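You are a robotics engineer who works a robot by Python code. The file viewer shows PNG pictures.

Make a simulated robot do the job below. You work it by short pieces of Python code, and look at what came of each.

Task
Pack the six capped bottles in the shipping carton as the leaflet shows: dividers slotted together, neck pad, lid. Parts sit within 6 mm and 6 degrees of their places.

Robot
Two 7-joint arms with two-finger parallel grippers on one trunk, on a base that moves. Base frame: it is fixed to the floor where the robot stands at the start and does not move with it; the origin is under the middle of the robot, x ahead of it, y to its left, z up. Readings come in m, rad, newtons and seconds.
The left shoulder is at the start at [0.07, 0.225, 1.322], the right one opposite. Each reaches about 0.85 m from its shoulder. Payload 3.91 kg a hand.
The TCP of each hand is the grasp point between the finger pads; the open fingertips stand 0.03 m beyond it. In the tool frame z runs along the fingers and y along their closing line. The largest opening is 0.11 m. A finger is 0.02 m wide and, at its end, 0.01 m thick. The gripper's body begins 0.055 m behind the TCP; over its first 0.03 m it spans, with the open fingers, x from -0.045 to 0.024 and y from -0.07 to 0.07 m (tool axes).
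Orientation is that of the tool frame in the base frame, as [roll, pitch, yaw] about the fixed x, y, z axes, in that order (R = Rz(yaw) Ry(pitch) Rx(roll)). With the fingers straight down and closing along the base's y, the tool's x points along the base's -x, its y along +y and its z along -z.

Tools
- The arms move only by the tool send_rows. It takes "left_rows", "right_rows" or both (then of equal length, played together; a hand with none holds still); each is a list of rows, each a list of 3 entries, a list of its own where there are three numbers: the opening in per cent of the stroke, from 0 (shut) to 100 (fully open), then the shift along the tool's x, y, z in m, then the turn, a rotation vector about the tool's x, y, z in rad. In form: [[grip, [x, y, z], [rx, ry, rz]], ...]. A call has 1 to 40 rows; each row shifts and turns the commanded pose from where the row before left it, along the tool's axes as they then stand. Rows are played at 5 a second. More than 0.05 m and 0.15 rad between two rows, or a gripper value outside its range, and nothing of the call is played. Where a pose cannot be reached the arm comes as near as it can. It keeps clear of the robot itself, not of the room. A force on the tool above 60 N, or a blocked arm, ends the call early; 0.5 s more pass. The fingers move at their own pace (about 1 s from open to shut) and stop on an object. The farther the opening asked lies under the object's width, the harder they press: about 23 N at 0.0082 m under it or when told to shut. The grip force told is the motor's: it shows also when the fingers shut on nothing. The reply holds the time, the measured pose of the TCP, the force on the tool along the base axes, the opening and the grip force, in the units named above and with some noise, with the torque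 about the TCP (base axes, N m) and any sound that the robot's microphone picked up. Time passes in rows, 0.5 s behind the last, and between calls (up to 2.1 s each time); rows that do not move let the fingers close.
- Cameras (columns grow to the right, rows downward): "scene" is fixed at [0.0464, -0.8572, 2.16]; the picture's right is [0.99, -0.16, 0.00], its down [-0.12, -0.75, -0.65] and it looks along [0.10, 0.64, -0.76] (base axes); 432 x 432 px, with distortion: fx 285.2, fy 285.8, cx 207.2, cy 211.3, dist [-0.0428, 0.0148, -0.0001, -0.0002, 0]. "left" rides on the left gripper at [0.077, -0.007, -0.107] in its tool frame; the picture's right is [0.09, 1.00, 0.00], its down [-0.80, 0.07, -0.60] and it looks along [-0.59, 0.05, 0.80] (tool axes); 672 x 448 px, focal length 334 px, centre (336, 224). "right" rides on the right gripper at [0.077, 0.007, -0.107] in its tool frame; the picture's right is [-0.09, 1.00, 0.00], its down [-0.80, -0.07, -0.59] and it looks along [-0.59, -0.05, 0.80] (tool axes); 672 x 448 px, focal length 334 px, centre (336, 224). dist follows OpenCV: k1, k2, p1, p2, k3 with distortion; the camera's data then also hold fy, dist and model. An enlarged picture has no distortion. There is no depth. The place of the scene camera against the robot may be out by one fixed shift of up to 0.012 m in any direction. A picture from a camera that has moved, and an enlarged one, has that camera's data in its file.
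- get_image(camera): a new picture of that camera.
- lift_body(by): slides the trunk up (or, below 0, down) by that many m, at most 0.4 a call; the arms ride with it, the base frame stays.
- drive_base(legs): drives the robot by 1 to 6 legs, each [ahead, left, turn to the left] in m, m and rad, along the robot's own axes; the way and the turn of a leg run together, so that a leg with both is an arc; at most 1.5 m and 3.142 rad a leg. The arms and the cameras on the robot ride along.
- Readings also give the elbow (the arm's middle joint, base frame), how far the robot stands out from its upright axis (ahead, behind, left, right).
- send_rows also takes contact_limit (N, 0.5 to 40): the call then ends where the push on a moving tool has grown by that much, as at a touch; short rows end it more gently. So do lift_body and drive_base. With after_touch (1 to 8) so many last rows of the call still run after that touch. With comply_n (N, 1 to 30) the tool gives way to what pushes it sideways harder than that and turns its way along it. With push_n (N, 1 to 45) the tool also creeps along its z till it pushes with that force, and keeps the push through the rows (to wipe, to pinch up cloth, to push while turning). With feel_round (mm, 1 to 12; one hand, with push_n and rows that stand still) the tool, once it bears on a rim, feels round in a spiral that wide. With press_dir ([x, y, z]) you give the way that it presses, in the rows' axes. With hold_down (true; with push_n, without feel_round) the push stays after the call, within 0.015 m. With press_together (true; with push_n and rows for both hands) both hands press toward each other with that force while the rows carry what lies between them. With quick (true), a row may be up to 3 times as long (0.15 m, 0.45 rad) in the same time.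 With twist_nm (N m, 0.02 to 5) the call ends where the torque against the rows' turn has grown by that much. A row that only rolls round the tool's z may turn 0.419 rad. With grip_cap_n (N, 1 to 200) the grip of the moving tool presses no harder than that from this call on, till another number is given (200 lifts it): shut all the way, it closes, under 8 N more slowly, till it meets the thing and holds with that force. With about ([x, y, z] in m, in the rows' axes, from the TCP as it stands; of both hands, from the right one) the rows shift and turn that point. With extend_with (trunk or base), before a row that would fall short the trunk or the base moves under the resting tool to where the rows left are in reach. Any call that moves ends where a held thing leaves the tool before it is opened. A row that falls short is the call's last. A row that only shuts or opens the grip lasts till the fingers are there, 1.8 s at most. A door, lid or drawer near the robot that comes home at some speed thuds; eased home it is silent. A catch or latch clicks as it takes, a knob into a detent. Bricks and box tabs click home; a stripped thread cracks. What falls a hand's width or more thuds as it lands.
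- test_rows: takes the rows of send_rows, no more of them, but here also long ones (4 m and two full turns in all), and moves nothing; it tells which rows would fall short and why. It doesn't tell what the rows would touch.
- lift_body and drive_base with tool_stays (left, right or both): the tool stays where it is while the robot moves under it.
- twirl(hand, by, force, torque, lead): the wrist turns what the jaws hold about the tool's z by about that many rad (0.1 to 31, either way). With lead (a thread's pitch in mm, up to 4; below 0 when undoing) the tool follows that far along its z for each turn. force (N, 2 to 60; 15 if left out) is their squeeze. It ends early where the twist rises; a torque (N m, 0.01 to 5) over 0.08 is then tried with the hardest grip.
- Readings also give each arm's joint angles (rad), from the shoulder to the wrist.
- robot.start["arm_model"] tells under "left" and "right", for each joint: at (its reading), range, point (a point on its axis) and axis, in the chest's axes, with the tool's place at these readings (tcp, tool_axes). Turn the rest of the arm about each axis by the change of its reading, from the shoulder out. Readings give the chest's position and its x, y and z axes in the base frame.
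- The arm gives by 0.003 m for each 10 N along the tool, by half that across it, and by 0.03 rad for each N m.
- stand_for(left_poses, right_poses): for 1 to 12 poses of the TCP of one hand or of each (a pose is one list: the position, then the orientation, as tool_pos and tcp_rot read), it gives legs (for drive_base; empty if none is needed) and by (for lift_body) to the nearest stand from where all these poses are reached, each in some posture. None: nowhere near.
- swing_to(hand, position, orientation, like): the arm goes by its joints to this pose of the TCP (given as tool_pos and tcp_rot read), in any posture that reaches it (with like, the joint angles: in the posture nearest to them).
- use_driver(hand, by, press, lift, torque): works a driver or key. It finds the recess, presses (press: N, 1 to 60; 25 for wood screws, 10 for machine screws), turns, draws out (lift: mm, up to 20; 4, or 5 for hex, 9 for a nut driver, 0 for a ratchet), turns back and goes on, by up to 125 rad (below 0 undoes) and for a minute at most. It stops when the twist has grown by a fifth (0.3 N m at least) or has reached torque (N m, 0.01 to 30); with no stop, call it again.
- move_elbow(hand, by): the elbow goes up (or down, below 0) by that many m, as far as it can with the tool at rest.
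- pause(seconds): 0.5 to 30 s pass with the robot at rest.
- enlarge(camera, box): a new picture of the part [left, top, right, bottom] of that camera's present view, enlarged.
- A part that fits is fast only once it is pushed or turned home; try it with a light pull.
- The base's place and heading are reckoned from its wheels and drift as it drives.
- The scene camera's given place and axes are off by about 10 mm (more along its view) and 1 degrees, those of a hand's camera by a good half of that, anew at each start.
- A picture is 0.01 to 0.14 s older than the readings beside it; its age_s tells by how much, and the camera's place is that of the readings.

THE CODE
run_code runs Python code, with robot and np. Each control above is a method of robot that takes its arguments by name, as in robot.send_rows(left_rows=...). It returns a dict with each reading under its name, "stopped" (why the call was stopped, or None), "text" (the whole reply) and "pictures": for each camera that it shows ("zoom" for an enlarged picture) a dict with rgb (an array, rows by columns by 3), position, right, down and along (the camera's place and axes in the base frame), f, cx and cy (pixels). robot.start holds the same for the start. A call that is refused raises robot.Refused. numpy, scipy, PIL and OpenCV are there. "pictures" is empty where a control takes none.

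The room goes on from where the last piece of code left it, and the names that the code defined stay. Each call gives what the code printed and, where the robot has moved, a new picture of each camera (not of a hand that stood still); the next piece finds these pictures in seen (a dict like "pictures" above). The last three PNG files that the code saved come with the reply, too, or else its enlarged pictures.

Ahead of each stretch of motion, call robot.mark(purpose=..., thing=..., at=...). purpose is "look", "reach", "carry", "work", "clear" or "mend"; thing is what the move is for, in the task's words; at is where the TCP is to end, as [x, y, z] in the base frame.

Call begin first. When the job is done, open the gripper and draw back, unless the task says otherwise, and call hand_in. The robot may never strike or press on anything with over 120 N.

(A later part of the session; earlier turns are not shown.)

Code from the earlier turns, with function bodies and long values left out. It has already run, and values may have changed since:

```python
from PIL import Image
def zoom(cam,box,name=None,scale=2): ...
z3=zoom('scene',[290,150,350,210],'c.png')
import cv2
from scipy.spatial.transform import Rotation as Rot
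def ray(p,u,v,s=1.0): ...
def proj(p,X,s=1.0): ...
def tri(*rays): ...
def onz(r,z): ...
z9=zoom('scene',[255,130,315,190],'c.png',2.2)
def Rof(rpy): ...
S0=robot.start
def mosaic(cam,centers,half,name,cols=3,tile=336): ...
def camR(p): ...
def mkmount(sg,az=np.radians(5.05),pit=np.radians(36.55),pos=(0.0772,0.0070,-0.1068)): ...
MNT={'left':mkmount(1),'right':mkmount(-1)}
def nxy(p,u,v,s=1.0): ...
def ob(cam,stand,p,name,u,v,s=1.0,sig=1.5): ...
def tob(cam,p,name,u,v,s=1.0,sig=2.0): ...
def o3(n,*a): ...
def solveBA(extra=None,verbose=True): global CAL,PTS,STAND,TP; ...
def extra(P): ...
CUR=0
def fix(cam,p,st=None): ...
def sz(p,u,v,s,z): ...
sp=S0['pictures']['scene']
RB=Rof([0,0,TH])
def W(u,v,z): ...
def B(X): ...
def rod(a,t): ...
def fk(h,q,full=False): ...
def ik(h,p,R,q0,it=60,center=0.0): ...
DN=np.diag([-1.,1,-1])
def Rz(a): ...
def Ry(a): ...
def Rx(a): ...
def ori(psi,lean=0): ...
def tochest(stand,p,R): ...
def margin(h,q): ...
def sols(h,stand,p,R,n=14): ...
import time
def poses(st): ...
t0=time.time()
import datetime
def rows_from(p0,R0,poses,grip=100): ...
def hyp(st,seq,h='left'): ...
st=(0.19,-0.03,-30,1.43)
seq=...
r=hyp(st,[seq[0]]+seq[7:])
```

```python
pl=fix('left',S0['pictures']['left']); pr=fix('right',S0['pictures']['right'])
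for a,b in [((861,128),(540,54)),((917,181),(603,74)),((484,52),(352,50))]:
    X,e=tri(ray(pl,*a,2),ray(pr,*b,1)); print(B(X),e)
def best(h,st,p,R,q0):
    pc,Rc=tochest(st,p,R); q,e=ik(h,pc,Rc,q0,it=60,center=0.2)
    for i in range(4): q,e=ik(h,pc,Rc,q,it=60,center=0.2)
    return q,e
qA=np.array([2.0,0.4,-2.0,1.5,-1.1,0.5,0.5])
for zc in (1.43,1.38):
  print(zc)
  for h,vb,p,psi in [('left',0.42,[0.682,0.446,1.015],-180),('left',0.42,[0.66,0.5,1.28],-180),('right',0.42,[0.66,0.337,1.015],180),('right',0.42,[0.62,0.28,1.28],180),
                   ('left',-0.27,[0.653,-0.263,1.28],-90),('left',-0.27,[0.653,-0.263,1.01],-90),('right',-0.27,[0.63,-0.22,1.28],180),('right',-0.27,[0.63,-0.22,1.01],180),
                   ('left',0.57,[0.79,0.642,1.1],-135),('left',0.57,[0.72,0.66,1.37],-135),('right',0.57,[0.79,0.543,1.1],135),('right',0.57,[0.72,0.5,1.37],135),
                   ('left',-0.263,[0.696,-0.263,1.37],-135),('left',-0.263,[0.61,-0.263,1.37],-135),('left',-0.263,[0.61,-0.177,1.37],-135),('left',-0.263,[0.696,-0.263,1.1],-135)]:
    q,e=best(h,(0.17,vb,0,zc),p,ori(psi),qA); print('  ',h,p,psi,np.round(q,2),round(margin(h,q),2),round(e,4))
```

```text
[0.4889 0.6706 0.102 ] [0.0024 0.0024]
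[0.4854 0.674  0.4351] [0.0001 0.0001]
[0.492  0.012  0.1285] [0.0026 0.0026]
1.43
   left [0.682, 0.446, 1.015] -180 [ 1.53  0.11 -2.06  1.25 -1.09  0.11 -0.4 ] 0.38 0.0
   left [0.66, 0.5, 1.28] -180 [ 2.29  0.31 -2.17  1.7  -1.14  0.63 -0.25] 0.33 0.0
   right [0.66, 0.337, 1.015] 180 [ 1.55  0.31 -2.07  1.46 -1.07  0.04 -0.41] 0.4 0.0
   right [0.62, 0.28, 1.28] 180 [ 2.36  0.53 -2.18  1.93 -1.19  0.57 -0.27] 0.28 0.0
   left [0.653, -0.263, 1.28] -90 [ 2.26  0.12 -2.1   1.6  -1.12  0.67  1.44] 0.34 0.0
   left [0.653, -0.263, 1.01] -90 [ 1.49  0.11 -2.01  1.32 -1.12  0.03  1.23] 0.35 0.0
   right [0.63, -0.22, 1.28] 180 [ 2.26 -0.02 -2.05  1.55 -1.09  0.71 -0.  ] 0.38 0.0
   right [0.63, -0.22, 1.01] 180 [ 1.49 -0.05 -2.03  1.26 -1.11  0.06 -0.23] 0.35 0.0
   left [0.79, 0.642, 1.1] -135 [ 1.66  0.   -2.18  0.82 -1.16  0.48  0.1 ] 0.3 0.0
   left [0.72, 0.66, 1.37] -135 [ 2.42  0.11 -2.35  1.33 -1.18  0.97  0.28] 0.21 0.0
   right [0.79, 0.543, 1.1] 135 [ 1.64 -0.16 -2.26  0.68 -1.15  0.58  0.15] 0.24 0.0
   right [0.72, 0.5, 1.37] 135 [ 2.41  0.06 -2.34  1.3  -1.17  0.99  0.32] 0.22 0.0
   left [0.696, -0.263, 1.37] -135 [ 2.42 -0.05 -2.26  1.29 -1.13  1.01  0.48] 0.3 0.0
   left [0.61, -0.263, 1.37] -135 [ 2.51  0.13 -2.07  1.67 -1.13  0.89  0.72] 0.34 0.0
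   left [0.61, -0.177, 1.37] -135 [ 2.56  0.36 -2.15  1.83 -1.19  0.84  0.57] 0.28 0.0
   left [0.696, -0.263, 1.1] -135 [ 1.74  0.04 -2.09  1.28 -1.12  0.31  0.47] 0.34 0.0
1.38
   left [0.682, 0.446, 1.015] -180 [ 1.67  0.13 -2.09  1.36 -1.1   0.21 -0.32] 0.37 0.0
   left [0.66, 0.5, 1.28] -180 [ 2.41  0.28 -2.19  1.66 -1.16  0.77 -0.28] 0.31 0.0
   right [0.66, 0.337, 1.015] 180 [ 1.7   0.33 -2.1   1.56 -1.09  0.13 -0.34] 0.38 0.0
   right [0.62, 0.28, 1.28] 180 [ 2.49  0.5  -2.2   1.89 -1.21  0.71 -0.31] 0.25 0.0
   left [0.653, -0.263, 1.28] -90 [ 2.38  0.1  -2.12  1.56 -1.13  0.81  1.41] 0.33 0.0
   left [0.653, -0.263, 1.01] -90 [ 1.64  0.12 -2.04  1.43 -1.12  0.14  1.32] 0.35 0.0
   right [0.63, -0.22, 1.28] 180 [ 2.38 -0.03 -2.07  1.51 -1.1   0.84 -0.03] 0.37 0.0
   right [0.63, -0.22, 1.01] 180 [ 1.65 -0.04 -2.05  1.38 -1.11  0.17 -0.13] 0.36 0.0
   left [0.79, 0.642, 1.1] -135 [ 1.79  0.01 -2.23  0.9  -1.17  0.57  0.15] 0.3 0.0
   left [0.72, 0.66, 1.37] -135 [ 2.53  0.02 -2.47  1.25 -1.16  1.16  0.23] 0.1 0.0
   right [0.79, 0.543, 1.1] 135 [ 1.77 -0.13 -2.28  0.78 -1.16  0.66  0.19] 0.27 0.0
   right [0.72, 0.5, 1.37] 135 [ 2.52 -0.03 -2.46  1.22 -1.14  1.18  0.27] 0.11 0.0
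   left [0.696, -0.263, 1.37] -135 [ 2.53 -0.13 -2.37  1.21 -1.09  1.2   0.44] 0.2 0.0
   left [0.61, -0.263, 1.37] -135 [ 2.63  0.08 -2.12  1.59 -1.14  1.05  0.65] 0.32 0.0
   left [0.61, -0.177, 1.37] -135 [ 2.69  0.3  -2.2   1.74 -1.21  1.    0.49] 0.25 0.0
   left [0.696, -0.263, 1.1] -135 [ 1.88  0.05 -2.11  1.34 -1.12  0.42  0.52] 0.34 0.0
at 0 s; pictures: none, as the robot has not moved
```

```python
for uv in [(100,172),(160,170),(230,165)]: print(B(sz(sp,*uv,1,0.0)))
print('left cam cabinet foot',B(onz(ray(pl,1125,415,2),0)),B(onz(ray(pl,1330,650,2),0)))
from scipy.spatial.transform import Slerp
LAST={}
def cam(h):
    return robot.get_image(camera=h)['pictures'][h]
def toolpose(h,p=None):
    p=p or cam(h); Rm,pm=MNT[h]; R=camR(p)@Rm.T; return np.array(p['position'])-R@pm,R
def s2w(p,R,st=None):
    s=STAND[CUR if st is None else st]; Q=Rof([0,0,s[2]]); return Q@p+np.r_[s[:2],0],Q@R
def w2s(p,R,st=None):
    s=STAND[CUR if st is None else st]; Q=Rof([0,0,s[2]]); return Q.T@(p-np.r_[s[:2],0]),Q.T@R
def b2s(p,R): return w2s(RB@np.array(p,float),RB@R)
def s2b(p,R):
    p,R=s2w(p,R); return RB.T@p,RB.T@R
def where(h): return s2b(*toolpose(h))
def show(h):
    p,R=where(h); e=Rot.from_matrix(R@DN.T).as_euler('zyx',degrees=True); print(h,'bench',p,'psi %.2f'%np.degrees(np.arctan2(-R[1,0],-R[0,0])),'z-axis',R[:,2]); return p,R
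def traj(p0,R0,g0,wps,win=3,v=0.045,w=0.135):
    # wps: dicts p,R,g,v,wait ; returns list of (p,R,g), one per row
    T=[0.];P=[np.array(p0,float)];Q=[R0];G=[g0]
    for d in wps:
        p=np.array(d.get('p',P[-1]),float);R=d.get('R',Q[-1]);g=d.get('g',G[-1])
        ang=np.linalg.norm(Rot.from_matrix(Q[-1].T@R).as_rotvec())
        dt=max(np.linalg.norm(p-P[-1])/d.get('v',v),ang/d.get('w',w),d.get('t',0),1e-3)
        T.append(T[-1]+dt);P.append(p);Q.append(R);G.append(g)
    T=np.array(T);P=np.array(P); n=int(np.ceil(T[-1]+win-1e-6)); T=T*(n-win)/T[-1] if n>win else T
    sl=Slerp(T,Rot.from_matrix(np.array(Q))); out=[]
    for k in range(1,n+1):
        ts=np.clip(k-np.linspace(0,win,21),0,T[-1])
        p=np.stack([np.interp(ts,T,P[:,i]) for i in range(3)],1).mean(0)
        out.append((p,sl(ts).mean().as_matrix(),float(np.clip(np.interp(min(k,T[-1]),T,G),0,100))))
    out[-1]=(P[-1],Q[-1],G[-1]); return out
GRIP={'left':100.,'right':100.}
def report(r):
    if r.get('stopped'): print('STOPPED',r['stopped'])
    for k in r:
        if k not in ('text','pictures','stopped','chest axes','stands out','trunk travel left (down, up)'): print(' ',k,r[k])
    LAST.update(r)
def plan(h,wps,win=3,start=None,**kw):
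    p0,R0=start or where(h); tr=traj(p0,R0,GRIP[h],wps,win,**kw)
    return rows_from(p0,R0,[(a,b) for a,b,_ in tr],[g for _,_,g in tr])
def pad(a,n,g): return a+[[a[-1][0] if a else g,[0,0,0],[0,0,0]] for _ in range(n-len(a))]
def go(left=None,right=None,test=False,quiet=False,**kw):
    R={h:r for h,r in (('left',left),('right',right)) if r}; n=max(len(r) for r in R.values())
    R={h:pad(r,n,GRIP[h]) for h,r in R.items()}
    if test:
        print(n,'rows;',robot.test_rows(**{h+'_rows':r[:40] for h,r in R.items()})['text']); return
    for i in range(0,n,40):
        r=robot.send_rows(**{h+'_rows':x[i:i+40] for h,x in R.items()},**kw)
        for h,x in R.items(): GRIP[h]=x[i:i+40][-1][0]
        if r.get('stopped'): break
    if quiet and not r.get('stopped'): LAST.update(r)
    else: report(r)
    return r
def mark(purpose,thing,p): robot.mark(purpose=purpose,thing=thing,at=[float(x) for x in b2s(p,np.eye(3))[0]])
def leg_to(ub,vb,hd=0,cur=None):
    x,y,t=cur if cur is not None else LAST['robot x, y, heading']
    p,R=b2s([ub,vb,0],Rz(hd)); th=np.arctan2(R[1,0],R[0,0])-t
    d=Rof([0,0,t]).T@(p-[x,y,0])
    V=np.eye(2) if abs(th)<1e-6 else np.array([[np.sin(th),-(1-np.cos(th))],[1-np.cos(th),np.sin(th)]])/th
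    a=np.linalg.solve(V,d[:2]); return [float(a[0]),float(a[1]),float(th)]
LAST.update(S0)
print(leg_to(0.17,0.42)); show('left'); show('right')
print(toolpose('left'),toolpose('right'))
```

```text
[-0.949   1.7132  0.    ]
[-0.2625  1.6923  0.    ]
[0.5444 1.718  0.    ]
left cam cabinet foot [1.0044 1.5967 0.    ] [1.7376 2.8543 0.    ]
[0.1967554530011464, 0.40973448885617386, -0.11095574287564278]
left bench [0.3627 0.3053 1.2942] psi 6.28 z-axis [-0.0013 -0.002  -1.    ]
right bench [ 0.3738 -0.0401  1.2908] psi 6.28 z-axis [-0.0007 -0.0002 -1.    ]
(array([0.394 , 0.2637, 1.2942]), array([[-1.    ,  0.0003, -0.0016],
       [ 0.0003,  1.    , -0.0019],
       [ 0.0016, -0.0019, -1.    ]])) (array([ 0.3671, -0.0808,  1.2908]), array([[-1.    ,  0.0003, -0.0008],
       [ 0.0003,  1.    , -0.0001],
       [ 0.0008, -0.0001, -1.    ]]))
at 0 s; pictures: none, as the robot has not moved
```

```python
mark('reach','long divider',[0.57,0.68,1.39])
r=robot.lift_body(by=0.10); report(r)
# the same stand from 0.1 m higher: free pictures for the calibration
show('left');show('right')
uL=[cam('left'),zoom('left',[90,80,330,240]),zoom('left',[260,100,500,260])]
uR=[cam('right'),zoom('right',[300,110,540,270]),zoom('right',[432,110,672,270]),zoom('right',[40,120,320,307])]
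r=robot.drive_base(legs=[leg_to(0.165,0.42)]); report(r)
show('left');show('right')
for i,p in enumerate([uL[2],uR[1],uR[3]]): Image.fromarray(p['rgb']).resize((1008,672),Image.LANCZOS).save('abc'[i]+'.png')
```

```text
time_s 1.8
  left_tool_pos [0.395, 0.2642, 1.3931]
  left_tcp_rot [-3.14, -0.003, -3.141]
  left_force [-1.2, 0.4, -0.3]
  left_torque [0.0, 0.01, -0.01]
  left_opening 0.11
  left_gripper_force 0.1
  left_joint angles [-0.138, 2.473, 0.557, 2.021, -1.319, 0.911, 2.478]
  left_elbow [0.1195, 0.4027, 1.6572]
  right_tool_pos [0.3678, -0.0814, 1.391]
  right_tcp_rot [-3.141, -0.004, 3.141]
  right_force [-1.0, 0.1, 0.1]
  right_torque [0.01, 0.0, -0.02]
  right_opening 0.1099
  right_gripper_force 0.0
  right_joint angles [2.508, 0.497, -1.801, 1.991, -1.464, 0.838, 3.012]
  right_elbow [0.233, -0.3511, 1.6375]
  robot x, y, heading [-0.0036, 0.0006, 0.001]
  chest position [0.0043, 0.0021, 1.42]
left bench [0.3636 0.3066 1.3931] psi 6.29 z-axis [-0.0024 -0.002  -1.    ]
right bench [ 0.3745 -0.0391  1.3918] psi 6.31 z-axis [-0.0032 -0.0006 -1.    ]
  time_s 4.8
  left_tool_pos [0.638, 0.6016, 1.3954]
  left_tcp_rot [3.139, 0.0, 3.016]
  left_force [-0.6, 0.2, 0.5]
  left_torque [-0.01, 0.01, -0.02]
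  left_opening 0.11
  left_gripper_force 0.0
  left_joint angles [-0.136, 2.475, 0.559, 2.021, -1.321, 0.913, 2.478]
  left_elbow [0.384, 0.7758, 1.6615]
  right_tool_pos [0.567, 0.263, 1.3915]
  right_tcp_rot [3.139, 0.001, 3.018]
  right_force [0.3, -0.3, 0.2]
  right_torque [0.0, -0.01, -0.01]
  right_opening 0.1099
  right_gripper_force 0.0
  right_joint angles [2.508, 0.501, -1.799, 1.995, -1.464, 0.838, 3.014]
  right_elbow [0.4059, 0.012, 1.6353]
  robot x, y, heading [0.2188, 0.3946, -0.118]
  chest position [0.2166, 0.3891, 1.4218]
left bench [0.5668 0.6681 1.395 ] psi -0.77 z-axis [-0.0009  0.0026 -1.    ]
right bench [0.5341 0.3231 1.3907] psi -0.85 z-axis [-0.0002  0.0005 -1.    ]
at 5 s; pictures: scene, right, left, a.png, b.png, c.png
```

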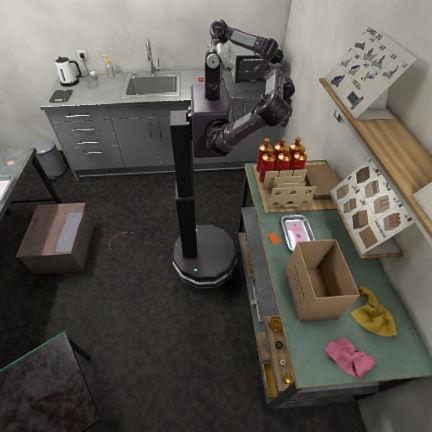

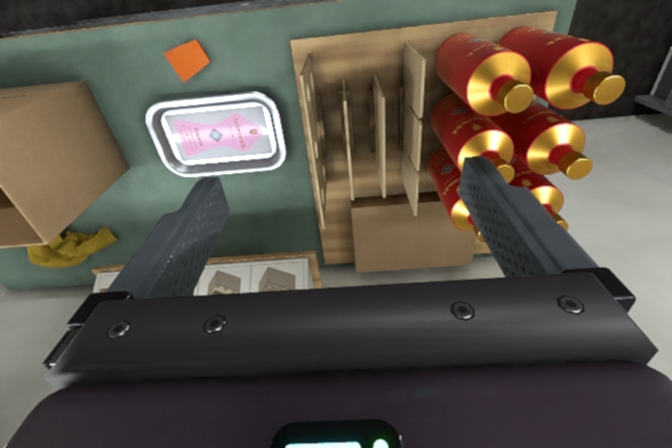

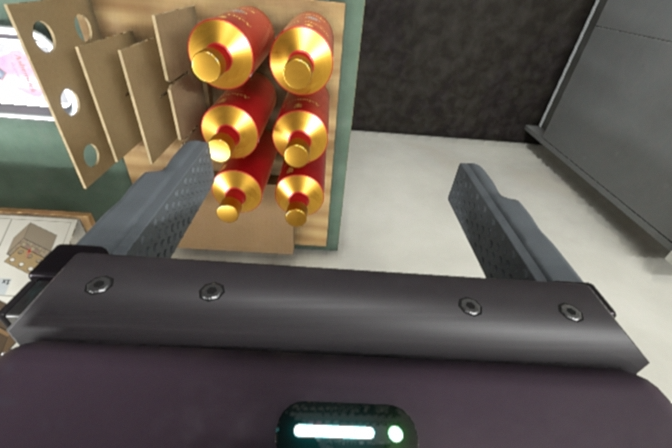

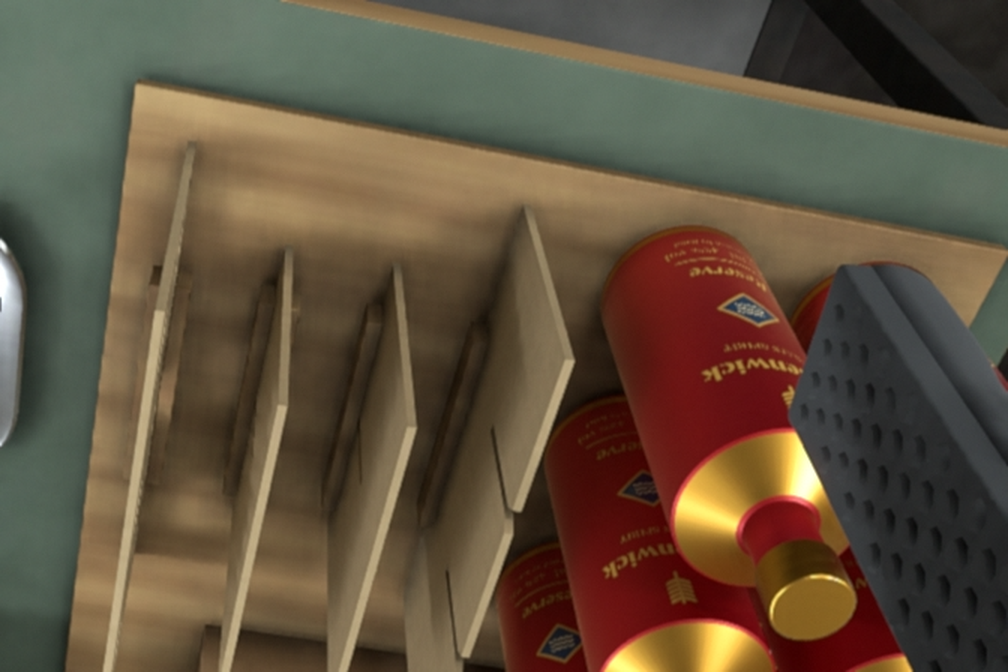

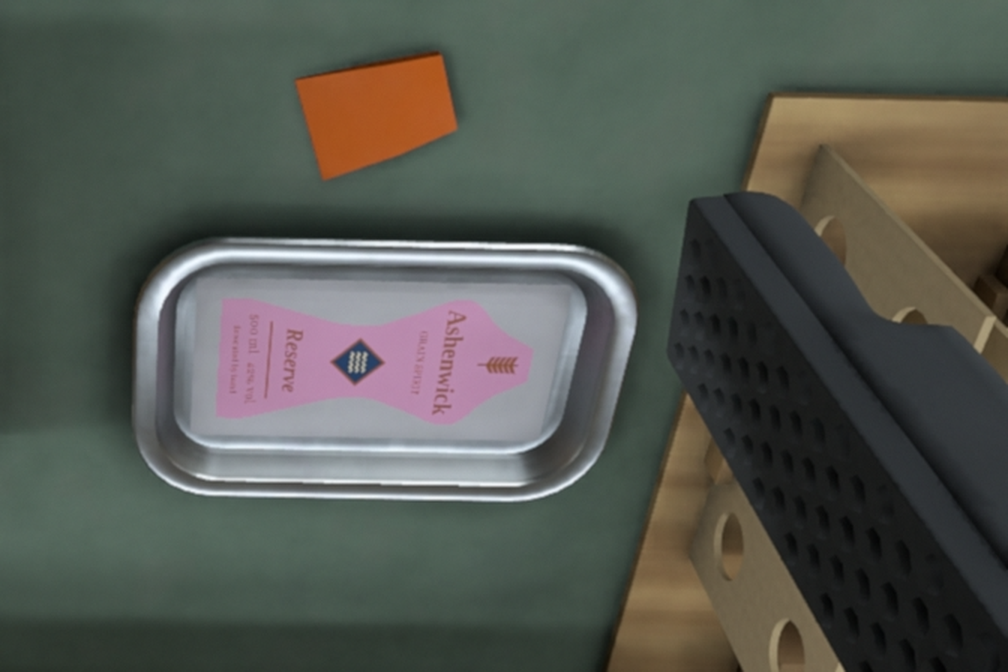

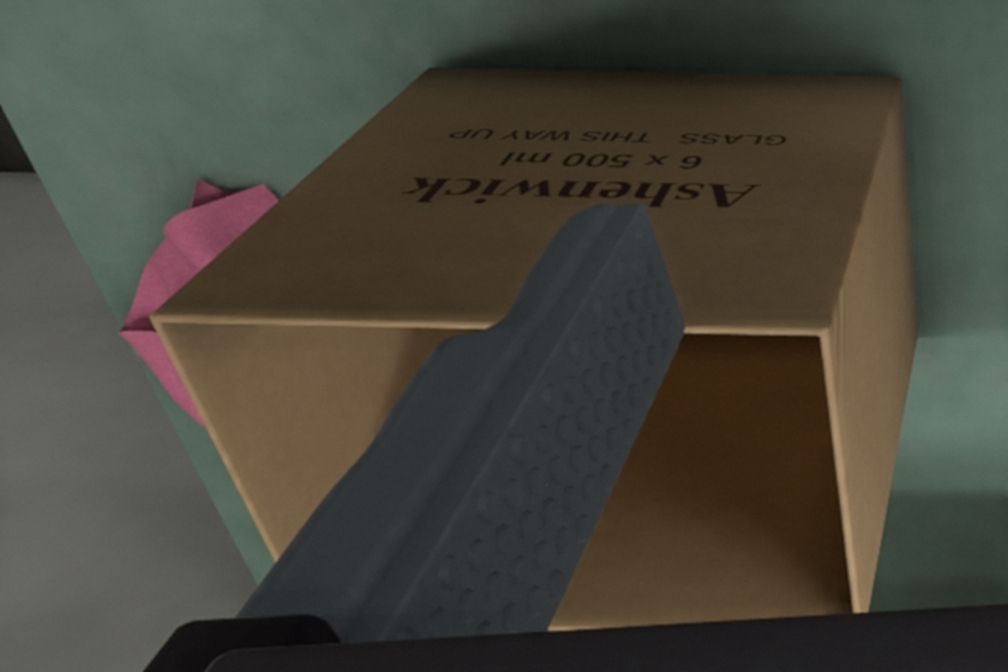

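```python
s1R=zoom('right',[280,20,490,160],'a.png',1.8)
s1R2=zoom('right',[290,140,500,280],'b.png',1.8)
s1L=zoom('left',[0,0,300,200],'c.png',1.8)
```

```text
at 5 s; pictures: a.png, b.png, c.png
```

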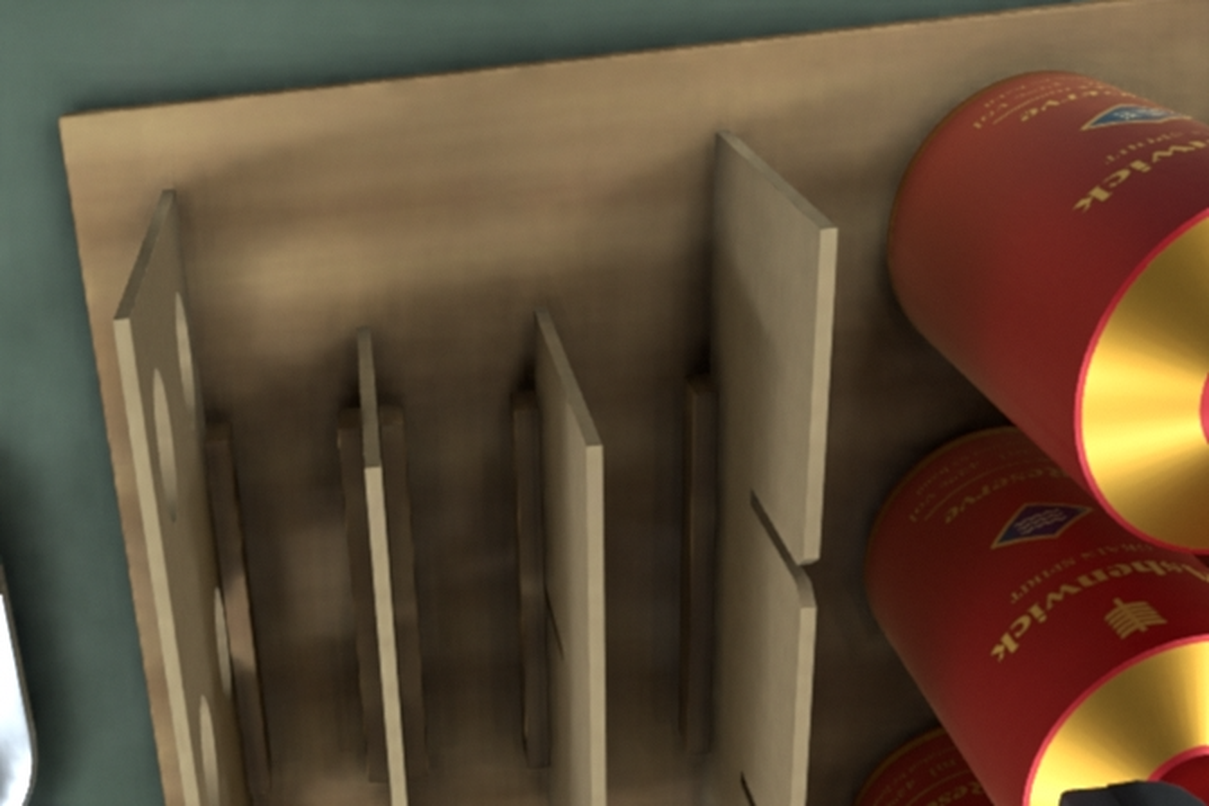

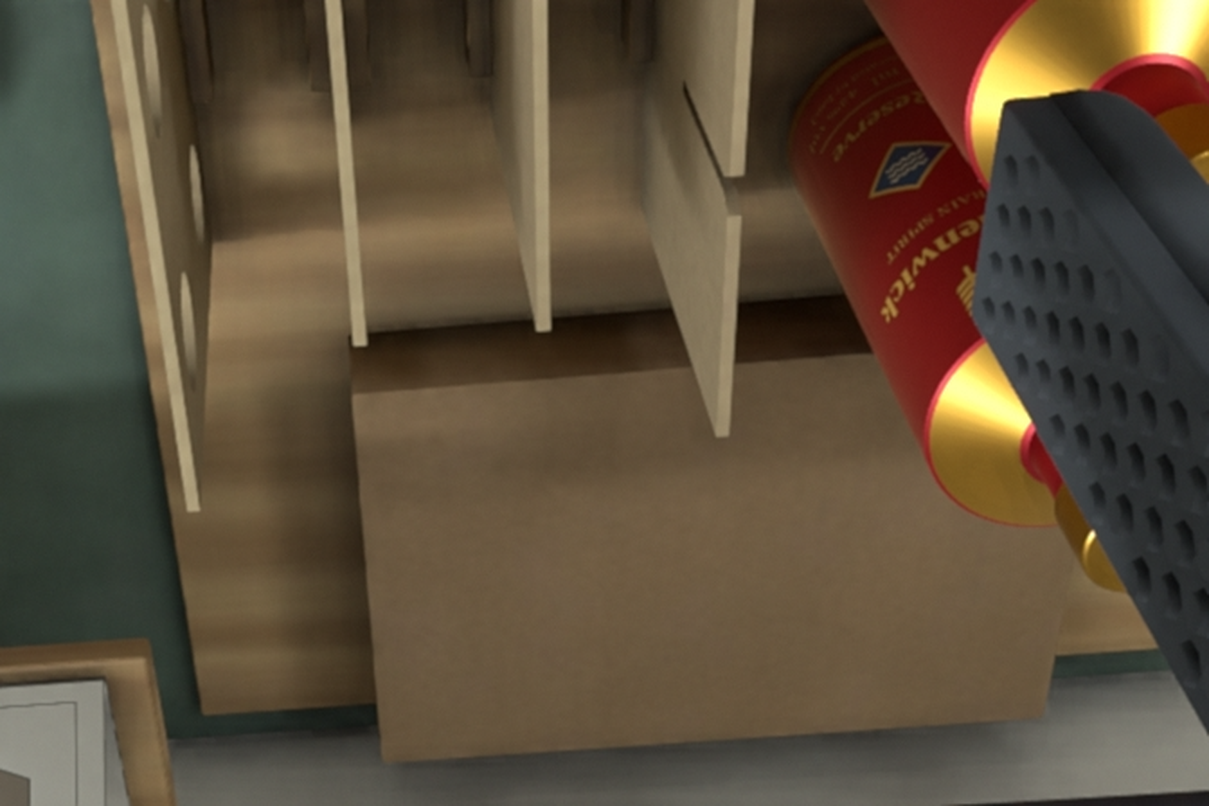

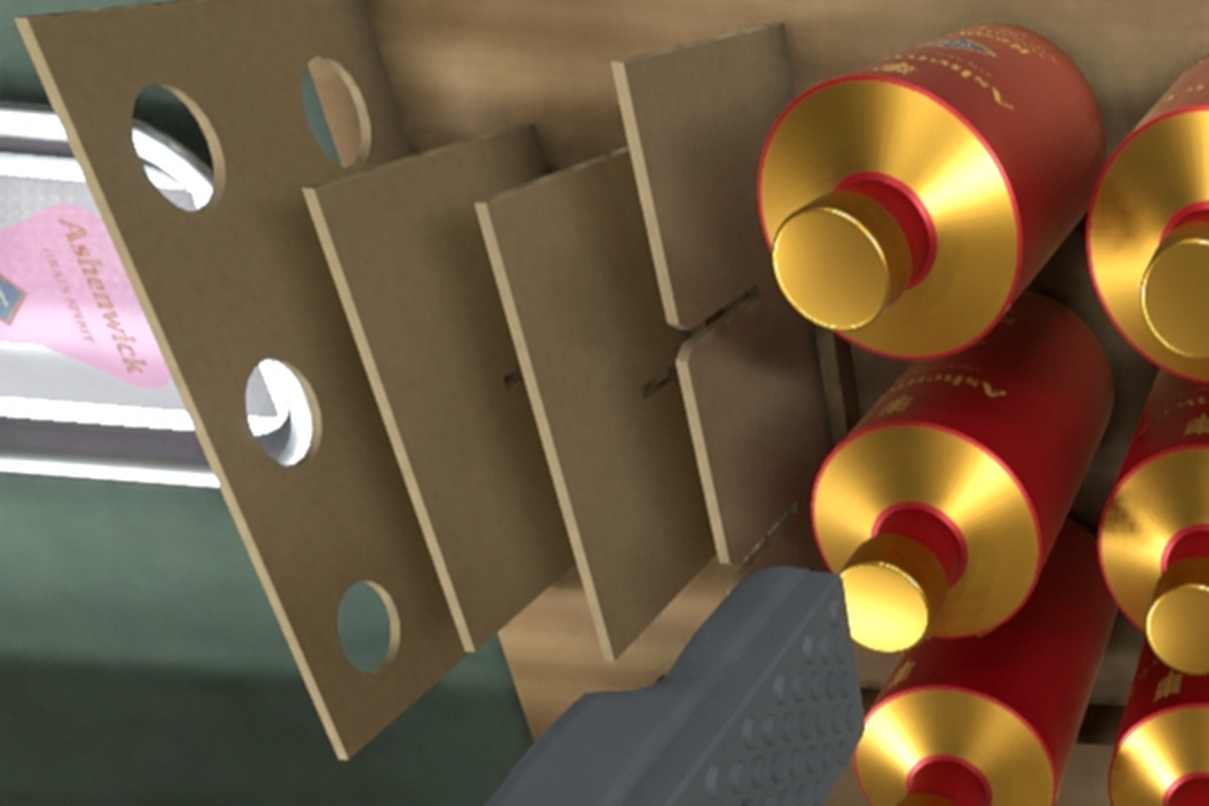

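```python
s1R3=zoom('right',[20,30,320,230],'a.png',1.8)
s1L2=zoom('left',[120,40,450,260],'b.png',1.8)
s1S=zoom('scene',[252,160,324,232],'c.png',2.4)
s1R4=zoom('right',[420,10,672,178])
```

```text
at 5 s; pictures: a.png, b.png, c.png
```

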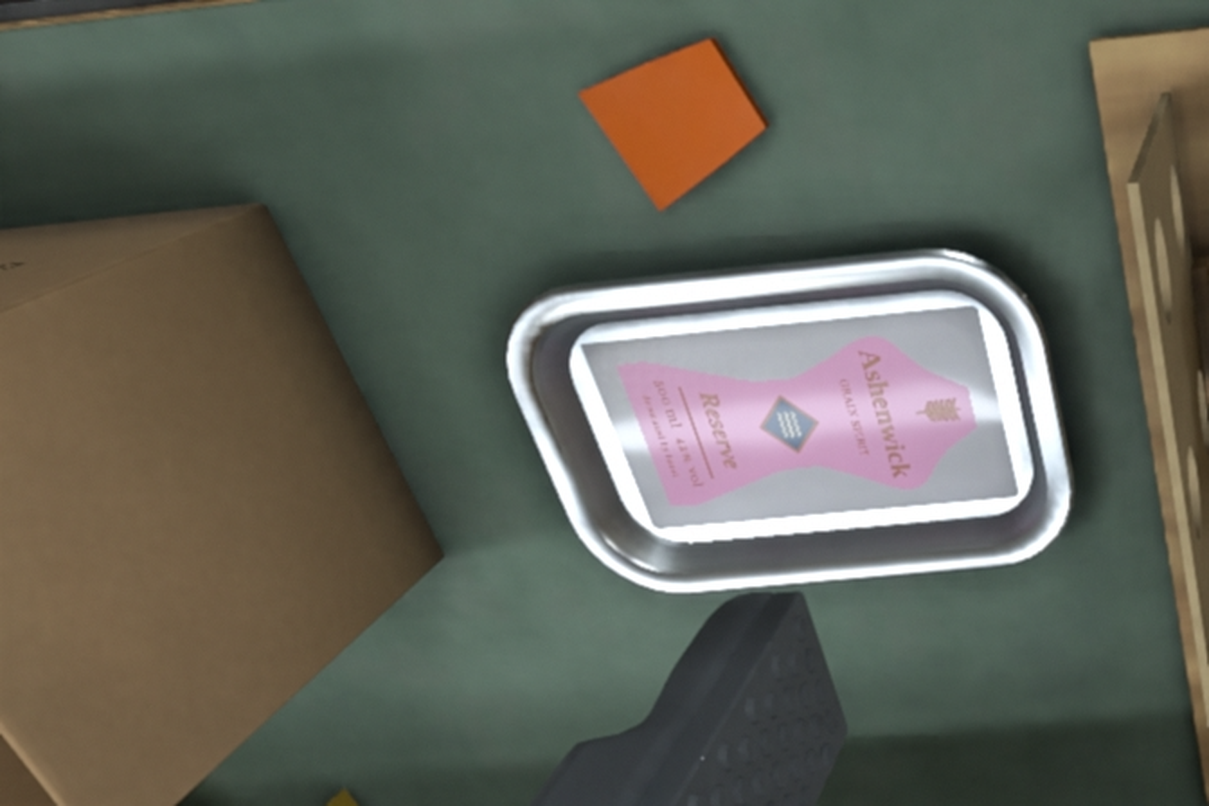

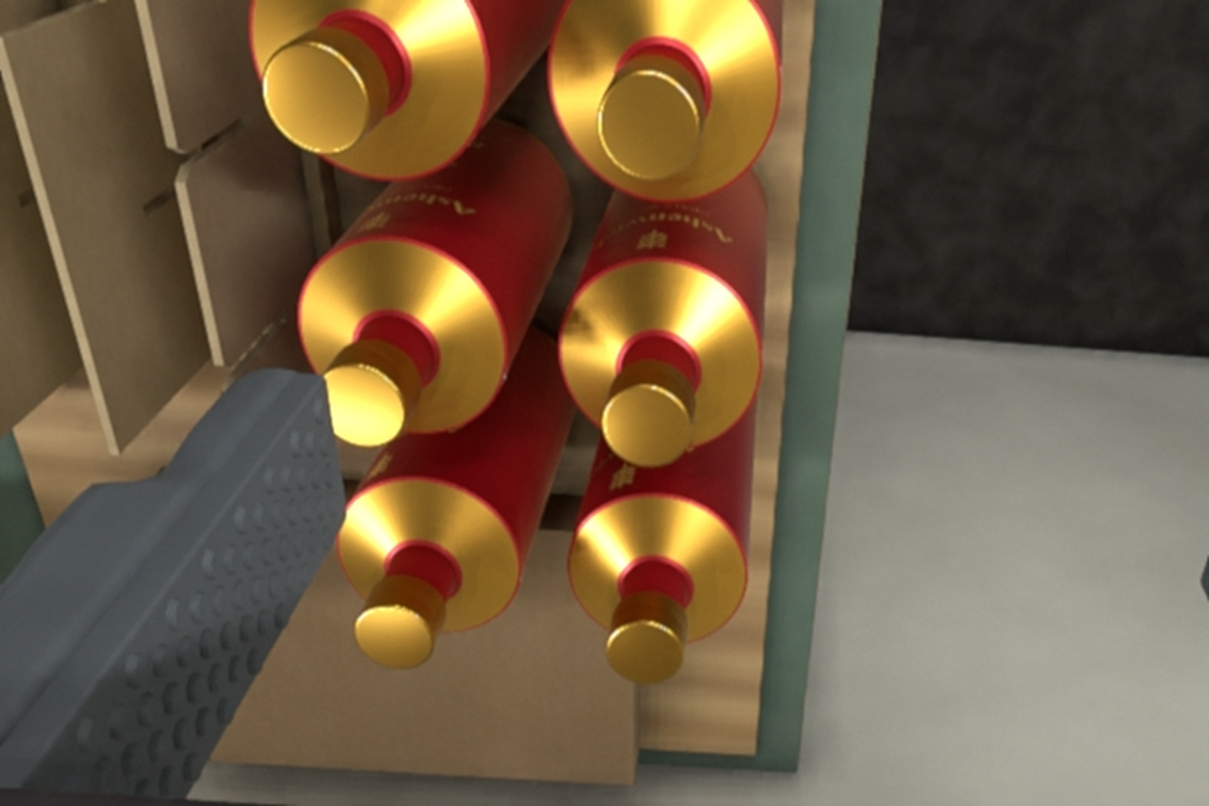

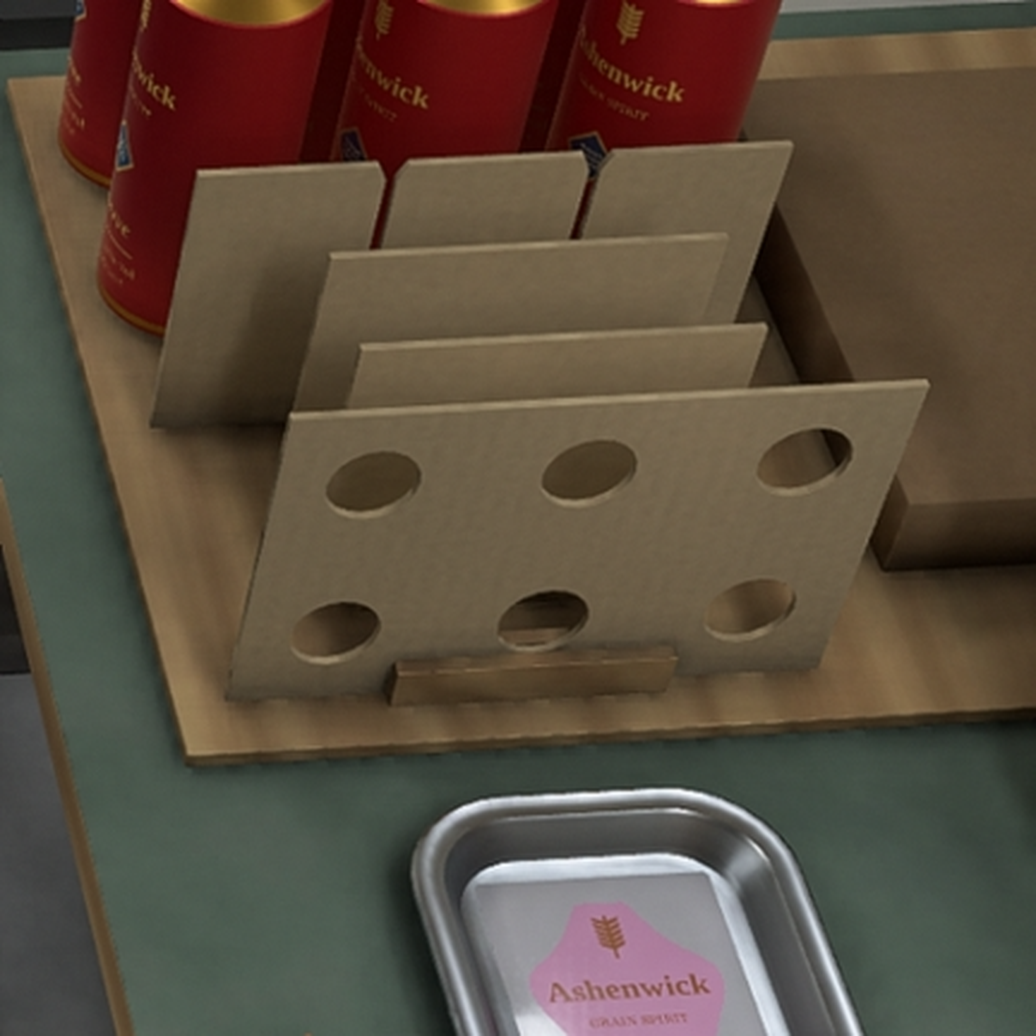

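```python
def obs(cam_,st,p,s,d,sig=1.5):
    for n,(u,v) in d.items(): ob(cam_,st,p,n,u,v,s,sig)
obs('left',0,uL[2],1.5,dict(board_nr=(136,85),padBn=(191,143),padTn=(160,311),c1Bn=(289,250),c1Tn=(282,406),c2Bn=(396,265),c2Tn=(411,427),LBn=(527,208),LTn=(568,360),cap00=(812,605)))
obs('right',0,uR[1],1.5,dict(or1=(296,80),or2=(324,180),or3=(457,130),or4=(442,57),dia=(358,362),wheat=(478,363),board_nr=(773,97),padBn=(822,145)))
obs('right',0,uR[3],1.5,dict(cB_nr=(430,68),cB_nl=(900,79),cT_nr=(150,316),cT_nl=(831,329),cB_fl=(918,336)),2)
obs('right',1,s1R,1.8,dict(board_nr=(60,118),padBn=(169,190),padTn=(122,319),c1Bn=(364,328),c1Tn=(373,466),c2Bn=(541,311),c2Tn=(594,445),LBn=(723,133),LTn=(829,229),Ls1a=(812,558),Ls1b=(808,607)))
obs('right',1,s1R2,1.8,dict(padTf=(193,511),c1Tf=(360,346),c2Tf=(543,331),LTf=(722,436),Ls2a=(738,174),Ls2b=(734,216),lid_nr=(353,394),lid_fr=(384,762),lid_fl=(1046,716),board_fr=(202,714),ledge=(149,640)))
obs('right',1,s1R3,1.8,dict(or1=(580,95),or2=(661,211),or3=(766,127),or4=(710,40),tr1=(977,308),tr2=(1016,495),tr3=(582,346),dia=(789,424),board_nr=(1090,43),cB_fl=(444,555),cB_nl=(264,204)),2)
obs('left',1,s1L,1.8,dict(padTn=(24,19),padTf=(342,758),c1Tn=(309,189),c1Tf=(469,651),c2Tn=(482,203),c2Tf=(610,658),LTn=(618,63),Ls1a=(674,323),Ls1b=(682,361),Ls2a=(724,562),cap00=(830,267)))
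obs('left',1,s1L2,1.8,dict(cap00=(315,95),cap01=(650,124),cap10=(362,405),cap11=(647,425),cap20=(395,636),cap21=(645,652),lid_fl=(634,783)),2)
obs('scene',0,s1S,2.4,dict(LTn=(197,172),LTf=(793,143),c2Tn=(330,254),c2Tf=(728,235),c1Tn=(359,346),c1Tf=(767,325),padTn=(290,415),padTf=(929,382),board_nr=(186,757),lid_nr=(907,503),Ls1a=(376,162),Ls1b=(409,161),Ls2a=(582,153),Ls2b=(612,151),tr1=(478,884),tr2=(710,872)),2)
obs('scene',0,z9,2.2,dict(cap00=(246,312),cap10=(504,301),cap20=(760,288),cap01=(192,160),cap11=(439,149),cap21=(686,138)),2)
obs('scene',0,z3,2,dict(lid_fl=(570,209),ledge=(556,576)),2)
def extra(P):
    r=[]
    for a,b in [('cT_nl','cT_nr'),('cB_nl','cB_nr'),('cB_nl','cB_fl'),('padBn','LBn'),('c2Bn','LBn'),('c1Tn','c2Tn'),('tr1','tr3'),('tr1','tr2'),('or1','or2'),('LTn','LTf'),('padTn','padTf'),('c1Tn','c1Tf'),('c2Tn','c2Tf'),('cap00','cap21'),('cap20','cap01')]: r.append((P[a][2]-P[b][2])/0.0005)
    for a,b in [('cT_nl','cB_nl'),('cT_nr','cB_nr')]: r+=list((P[a]-P[b])[:2]/0.001)
    return r
solveBA(extra); CUR=1
for n in PTS: print(n,B(PTS[n]))
```

```text
cal
 [[-0.0059 -0.0019  0.0012  0.0008  0.0035  0.0044]
 [ 0.0112 -0.0038 -0.0017 -0.0019  0.0003  0.0013]
 [ 0.0056  0.0019  0.0217 -0.0121 -0.0065  0.0249]] 
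sd
 [[0.0016 0.0008 0.0005 0.0001 0.0006 0.0008]
 [0.0016 0.0008 0.0005 0.0001 0.0006 0.0008]
 [0.0026 0.0022 0.0015 0.0034 0.0045 0.0032]] 
tool [ 0.0095  0.0298  0.0225  0.0249  0.0453 -0.0629] 
stands [[0.     0.     0.    ]
 [0.006  0.0062 0.0073]] rms 0.6854383670522397 0.4764627783145818
  big scene 0 ledge [-3.072   1.5886]
extra [-0.1555  0.0626  0.0217  0.547  -0.3088  0.3749 -0.037   0.1887  0.1537  0.0916  0.5407  0.2404  0.5827  0.6208 -0.0026  1.1188  0.568   0.9539
 -0.1208]
LBn [0.555  0.4465 0.8555]
LTf [0.8105 0.446  1.0036]
LTn [0.5557 0.447  1.0036]
Ls1a [0.6329 0.4472 1.0034]
Ls1b [0.6459 0.4469 1.0029]
Ls2a [0.7207 0.447  1.003 ]
Ls2b [0.733  0.4461 1.0044]
board_nr [0.5325 0.2521 0.8548]
c1Bn [0.5965 0.3366 0.8652]
c1Tf [0.7672 0.3367 1.0036]
c1Tn [0.5996 0.3369 1.0037]
c2Bn [0.5987 0.3914 0.8553]
c2Tf [0.767  0.3917 1.0032]
c2Tn [0.5997 0.392  1.0035]
cB_fl [ 0.7366 -0.1317  0.85  ]
cB_nl [ 0.5611 -0.1331  0.85  ]
cB_nr [ 0.5613 -0.3976  0.8499]
cT_nl [ 0.5622 -0.1325  1.1034]
cT_nr [ 0.5622 -0.3976  1.1035]
cap00 [0.5884 0.5369 1.0987]
cap01 [0.5891 0.6376 1.0966]
cap10 [0.6899 0.5372 1.0968]
cap11 [0.6899 0.6376 1.0959]
cap20 [0.7897 0.5374 1.0966]
cap21 [0.7886 0.6373 1.0983]
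dia [0.6838 0.0727 0.8506]
ledge [0.8737 0.2586 1.0081]
lid_fl [1.0472 0.6129 0.8925]
lid_nr [0.8527 0.3318 0.8986]
or1 [0.5311 0.0271 0.8502]
or2 [0.5809 0.0447 0.8501]
or3 [0.5511 0.1051 0.8551]
or4 [0.5159 0.0927 0.8559]
padBn [0.5545 0.2815 0.8558]
padTf [0.8108 0.2817 1.0216]
padTn [0.556  0.2821 1.0219]
tr1 [0.6368 0.1784 0.8497]
tr2 [0.733  0.1783 0.8496]
tr3 [ 0.6363 -0.0158  0.8497]
wheat [0.6839 0.1371 0.8505]
at 5 s; pictures: none, as the robot has not moved
```

```python
def standb():
    ch=np.array(LAST['chest position']); x,y,t=LAST['robot x, y, heading']
    p,R=s2b(np.array([x,y,ch[2]]),Rof([0,0,t])); return (p[0],p[1],np.degrees(np.arctan2(R[1,0],R[0,0])),p[2])
def frombench(st,P): return np.atleast_2d(P+np.array([0.0078,0,0]))@Rz(st[2]).T+[st[0],st[1],st[3]]
st=standb(); print(st)
q0=np.array(LAST['left_joint angles'])
for tgt in ([0.66,0.50,1.25],[0.62,0.56,1.28]):
    q1,e=best('left',st,tgt,ori(-180),qA); print(q1,e)
    for t in np.linspace(0,1,9):
        p,R,P,A=fk('left',q0+(q1-q0)*t,True); print('  tcp',frombench(st,p)[0],'wrist',frombench(st,P[5])[0],'elbow',frombench(st,P[3])[0],'z',R[:,2])
```

```text
(np.float64(0.17637469512355072), np.float64(0.42425888650156607), np.float64(-0.04126629560822262), np.float64(1.4217999999999997))
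[ 2.2388  0.316  -2.1507  1.73   -1.1306  0.5721 -0.2156] 6.336857577023784e-08
  tcp [0.5707 0.6857 1.3985] wrist [0.5697 0.6855 1.5885] elbow [0.2992 0.8254 1.6604] z [ 0.0052  0.001  -1.    ]
  tcp [0.5719 0.7615 1.4036] wrist [0.5435 0.8075 1.5857] elbow [0.24   0.8873 1.6045] z [ 0.1497 -0.2416 -0.9588]
  tcp [0.5783 0.787  1.3716] wrist [0.5333 0.8786 1.5319] elbow [0.2216 0.9295 1.5251] z [ 0.2367 -0.4821 -0.8436]
  tcp [0.6019 0.7525 1.3313] wrist [0.5602 0.882  1.464 ] elbow [0.25   0.9479 1.449 ] z [ 0.2201 -0.6814 -0.6981]
  tcp [0.6283 0.6704 1.306 ] wrist [0.6103 0.8219 1.4192] elbow [0.315  0.9413 1.4019] z [ 0.0951 -0.7973 -0.5961]
  tcp [0.6366 0.5709 1.2943] wrist [0.6524 0.7216 1.4089] elbow [0.3942 0.9113 1.399 ] z [-0.0823 -0.7931 -0.6035]
  tcp [0.6271 0.492  1.2786] wrist [0.667  0.6152 1.4177] elbow [0.4613 0.8618 1.4407] z [-0.2098 -0.6485 -0.7318]
  tcp [0.6258 0.4646 1.2542] wrist [0.6621 0.5351 1.4269] elbow [0.4947 0.798  1.5133] z [-0.1906 -0.3706 -0.909 ]
  tcp [0.66 0.5  1.25] wrist [0.66 0.5  1.44] elbow [0.4845 0.7256 1.5944] z [ 0. -0. -1.]
[ 2.3849  0.5359 -2.1712  1.9512 -1.1935  0.5859 -0.2544] 3.178521970393445e-08
  tcp [0.5707 0.6857 1.3985] wrist [0.5697 0.6855 1.5885] elbow [0.2992 0.8254 1.6604] z [ 0.0052  0.001  -1.    ]
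  tcp [0.5643 0.76   1.4048] wrist [0.5374 0.7994 1.5887] elbow [0.2355 0.8823 1.6107] z [ 0.1415 -0.2069 -0.9681]
  tcp [0.5631 0.7844 1.3773] wrist [0.5202 0.866  1.5434] elbow [0.2106 0.9233 1.5373] z [ 0.226  -0.4291 -0.8745]
  tcp [0.579  0.7542 1.3427] wrist [0.5376 0.8727 1.4854] elbow [0.2307 0.9453 1.4657] z [ 0.2185 -0.623  -0.7511]
  tcp [0.5992 0.6831 1.3217] wrist [0.5779 0.8239 1.4475] elbow [0.287  0.9468 1.4204] z [ 0.1123 -0.7408 -0.6623]
  tcp [0.6055 0.5989 1.3126] wrist [0.6137 0.74   1.4396] elbow [0.3588 0.9287 1.4168] z [-0.0423 -0.7425 -0.6686]
  tcp [0.5978 0.5349 1.3004] wrist [0.6272 0.6505 1.4483] elbow [0.4209 0.8936 1.4564] z [-0.1541 -0.6083 -0.7786]
  tcp [0.5964 0.5181 1.2816] wrist [0.6236 0.5842 1.4576] elbow [0.452  0.8451 1.5273] z [-0.143  -0.3476 -0.9267]
  tcp [0.62 0.56 1.28] wrist [0.62 0.56 1.47] elbow [0.4408 0.7873 1.6089] z [ 0. -0. -1.]
at 5 s; pictures: none, as the robot has not moved
```

```python
wr=[dict(p=[0.60,0.26,1.30],R=ori(90),g=60),dict(p=[0.661,0.22,1.20],R=ori(180),g=26)]
rows=plan('right',wr,w=0.145); go(right=rows,test=True)
mark('reach','cross divider',wr[-1]['p'])
r=go(right=rows)
show('right')
tgt=[0.683,0.4467,1.20]
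q1,e=best('left',st,tgt,ori(-180),qA)
p,R=b2s(tgt,ori(-180))
mark('reach','long divider',tgt)
r=robot.swing_to(hand='left',position=p.tolist(),orientation=Rot.from_matrix(R).as_euler('xyz').tolist(),like=q1.tolist()); report(r)
show('left');show('right')
```

```text
25 rows; every row is in reach
  time_s 10.7
  left_tool_pos [0.6405, 0.6045, 1.3945]
  left_tcp_rot [3.141, -0.003, 3.018]
  left_force [-0.1, 0.2, -0.5]
  left_torque [0.01, 0.0, 0.05]
  left_opening 0.11
  left_gripper_force 0.1
  left_joint angles [-0.134, 2.475, 0.559, 2.019, -1.323, 0.915, 2.477]
  left_elbow [0.3825, 0.7739, 1.6564]
  right_tool_pos [0.6776, 0.1368, 1.1998]
  right_tcp_rot [3.138, 0.004, -0.118]
  right_force [0.2, -0.3, 0.2]
  right_torque [0.01, 0.03, 0.0]
  right_opening 0.0289
  right_gripper_force 0.1
  right_joint angles [2.18, 0.623, -2.246, 1.806, -1.18, 0.403, -0.482]
  right_elbow [0.4473, -0.031, 1.5574]
  right joints allow a turn about the tool's z of [3.491, -2.618]
  robot x, y, heading [0.219, 0.3948, -0.118]
  chest position [0.2207, 0.3908, 1.4206]
right bench [0.6617 0.2227 1.1994] psi 179.98 z-axis [-0.0036 -0.0015 -1.    ]
  time_s 17.2
  left_tool_pos [0.7238, 0.3587, 1.1994]
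  left_tcp_rot [-3.139, 0.0, -0.121]
  left_force [0.5, 0.1, 0.4]
  left_torque [0.01, 0.0, 0.01]
  left_opening 0.11
  left_gripper_force 0.0
  left_joint angles [2.049, 0.171, -2.089, 1.534, -1.159, 0.48, -0.227]
  left_elbow [0.5839, 0.6058, 1.5511]
  right_tool_pos [0.6771, 0.135, 1.2007]
  right_tcp_rot [3.14, 0.004, -0.119]
  right_force [1.3, 0.0, -0.4]
  right_torque [-0.02, -0.01, 0.01]
  right_opening 0.0289
  right_gripper_force 0.0
  right_joint angles [2.178, 0.627, -2.246, 1.812, -1.178, 0.398, -0.478]
  right_elbow [0.4508, -0.0259, 1.5553]
  robot x, y, heading [0.219, 0.3948, -0.118]
  chest position [0.2213, 0.3894, 1.4216]
left bench [0.6812 0.4458 1.1993] psi 179.78 z-axis [ 0.0013  0.0031 -1.    ]
right bench [0.6624 0.2215 1.1994] psi 179.98 z-axis [-0.0017 -0.0041 -1.    ]
at 17 s; pictures: scene, right, left
```

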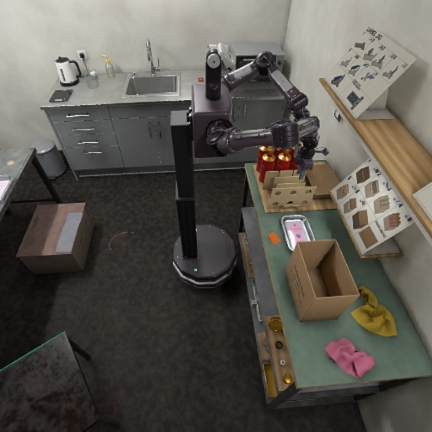

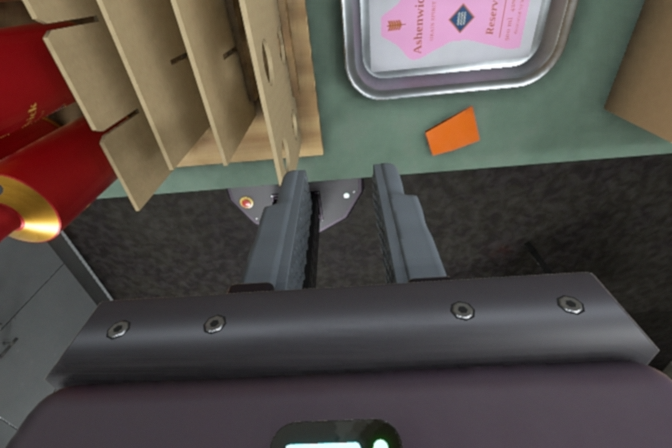

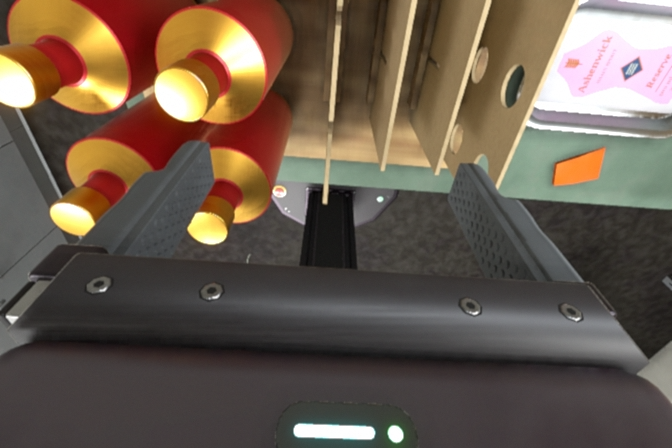

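```python
ims=[]
for i in range(3):
    p=cam('left'); ims.append(p); print(toolpose('left',p)[0],toolpose('left',p)[1][:,2],p['age_s'])
for i in range(3):
    r=robot.pause(seconds=0.5); p=cam('left'); ims.append(p); print(r['time_s'],r['left_tool_pos'],r['left_tcp_rot'],toolpose('left',p)[0],toolpose('left',p)[1][:,2])
g=[cv2.cvtColor(p['rgb'],cv2.COLOR_RGB2GRAY).astype(np.float32)[0:140,230:600] for p in ims]
for k in range(1,6): print(cv2.phaseCorrelate(g[0],g[k]))
s2L=zoom('left',[270,80,480,220],'a.png',1.8)
s2L2=zoom('left',[440,20,672,200],'b.png',1.8)
s2R=zoom('right',[80,20,380,220],'c.png',1.8)
```

```text
[0.7227 0.3569 1.1993] [ 0.0016  0.003  -1.    ] 0.052
[0.7227 0.3569 1.1993] [ 0.0016  0.003  -1.    ] 0.052
[0.7227 0.3569 1.1993] [ 0.0016  0.003  -1.    ] 0.052
17.7 [0.7242, 0.3588, 1.1996] [-3.139, 0.0, -0.119] [0.723  0.3569 1.1995] [ 0.0014  0.0027 -1.    ]
18.2 [0.724, 0.3588, 1.1996] [-3.139, 0.0, -0.119] [0.7229 0.357  1.1995] [ 0.0014  0.0026 -1.    ]
18.7 [0.724, 0.3588, 1.1996] [-3.139, 0.0, -0.119] [0.7229 0.3569 1.1995] [ 0.0014  0.0026 -1.    ]
((0.5016384595121224, 0.0007187839969873266), 0.9837253911760119)
((0.5091812172643415, -0.02610718610273466), 0.978306982005084)
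((0.44245489187156295, 0.21925821332933992), 0.9834548927589699)
((0.4778010642772301, 0.12958620885612504), 0.9773682599950719)
((0.4595919199319951, 0.14352615417351444), 0.9835570106153135)
at 19 s; pictures: scene, a.png, b.png, c.png
```

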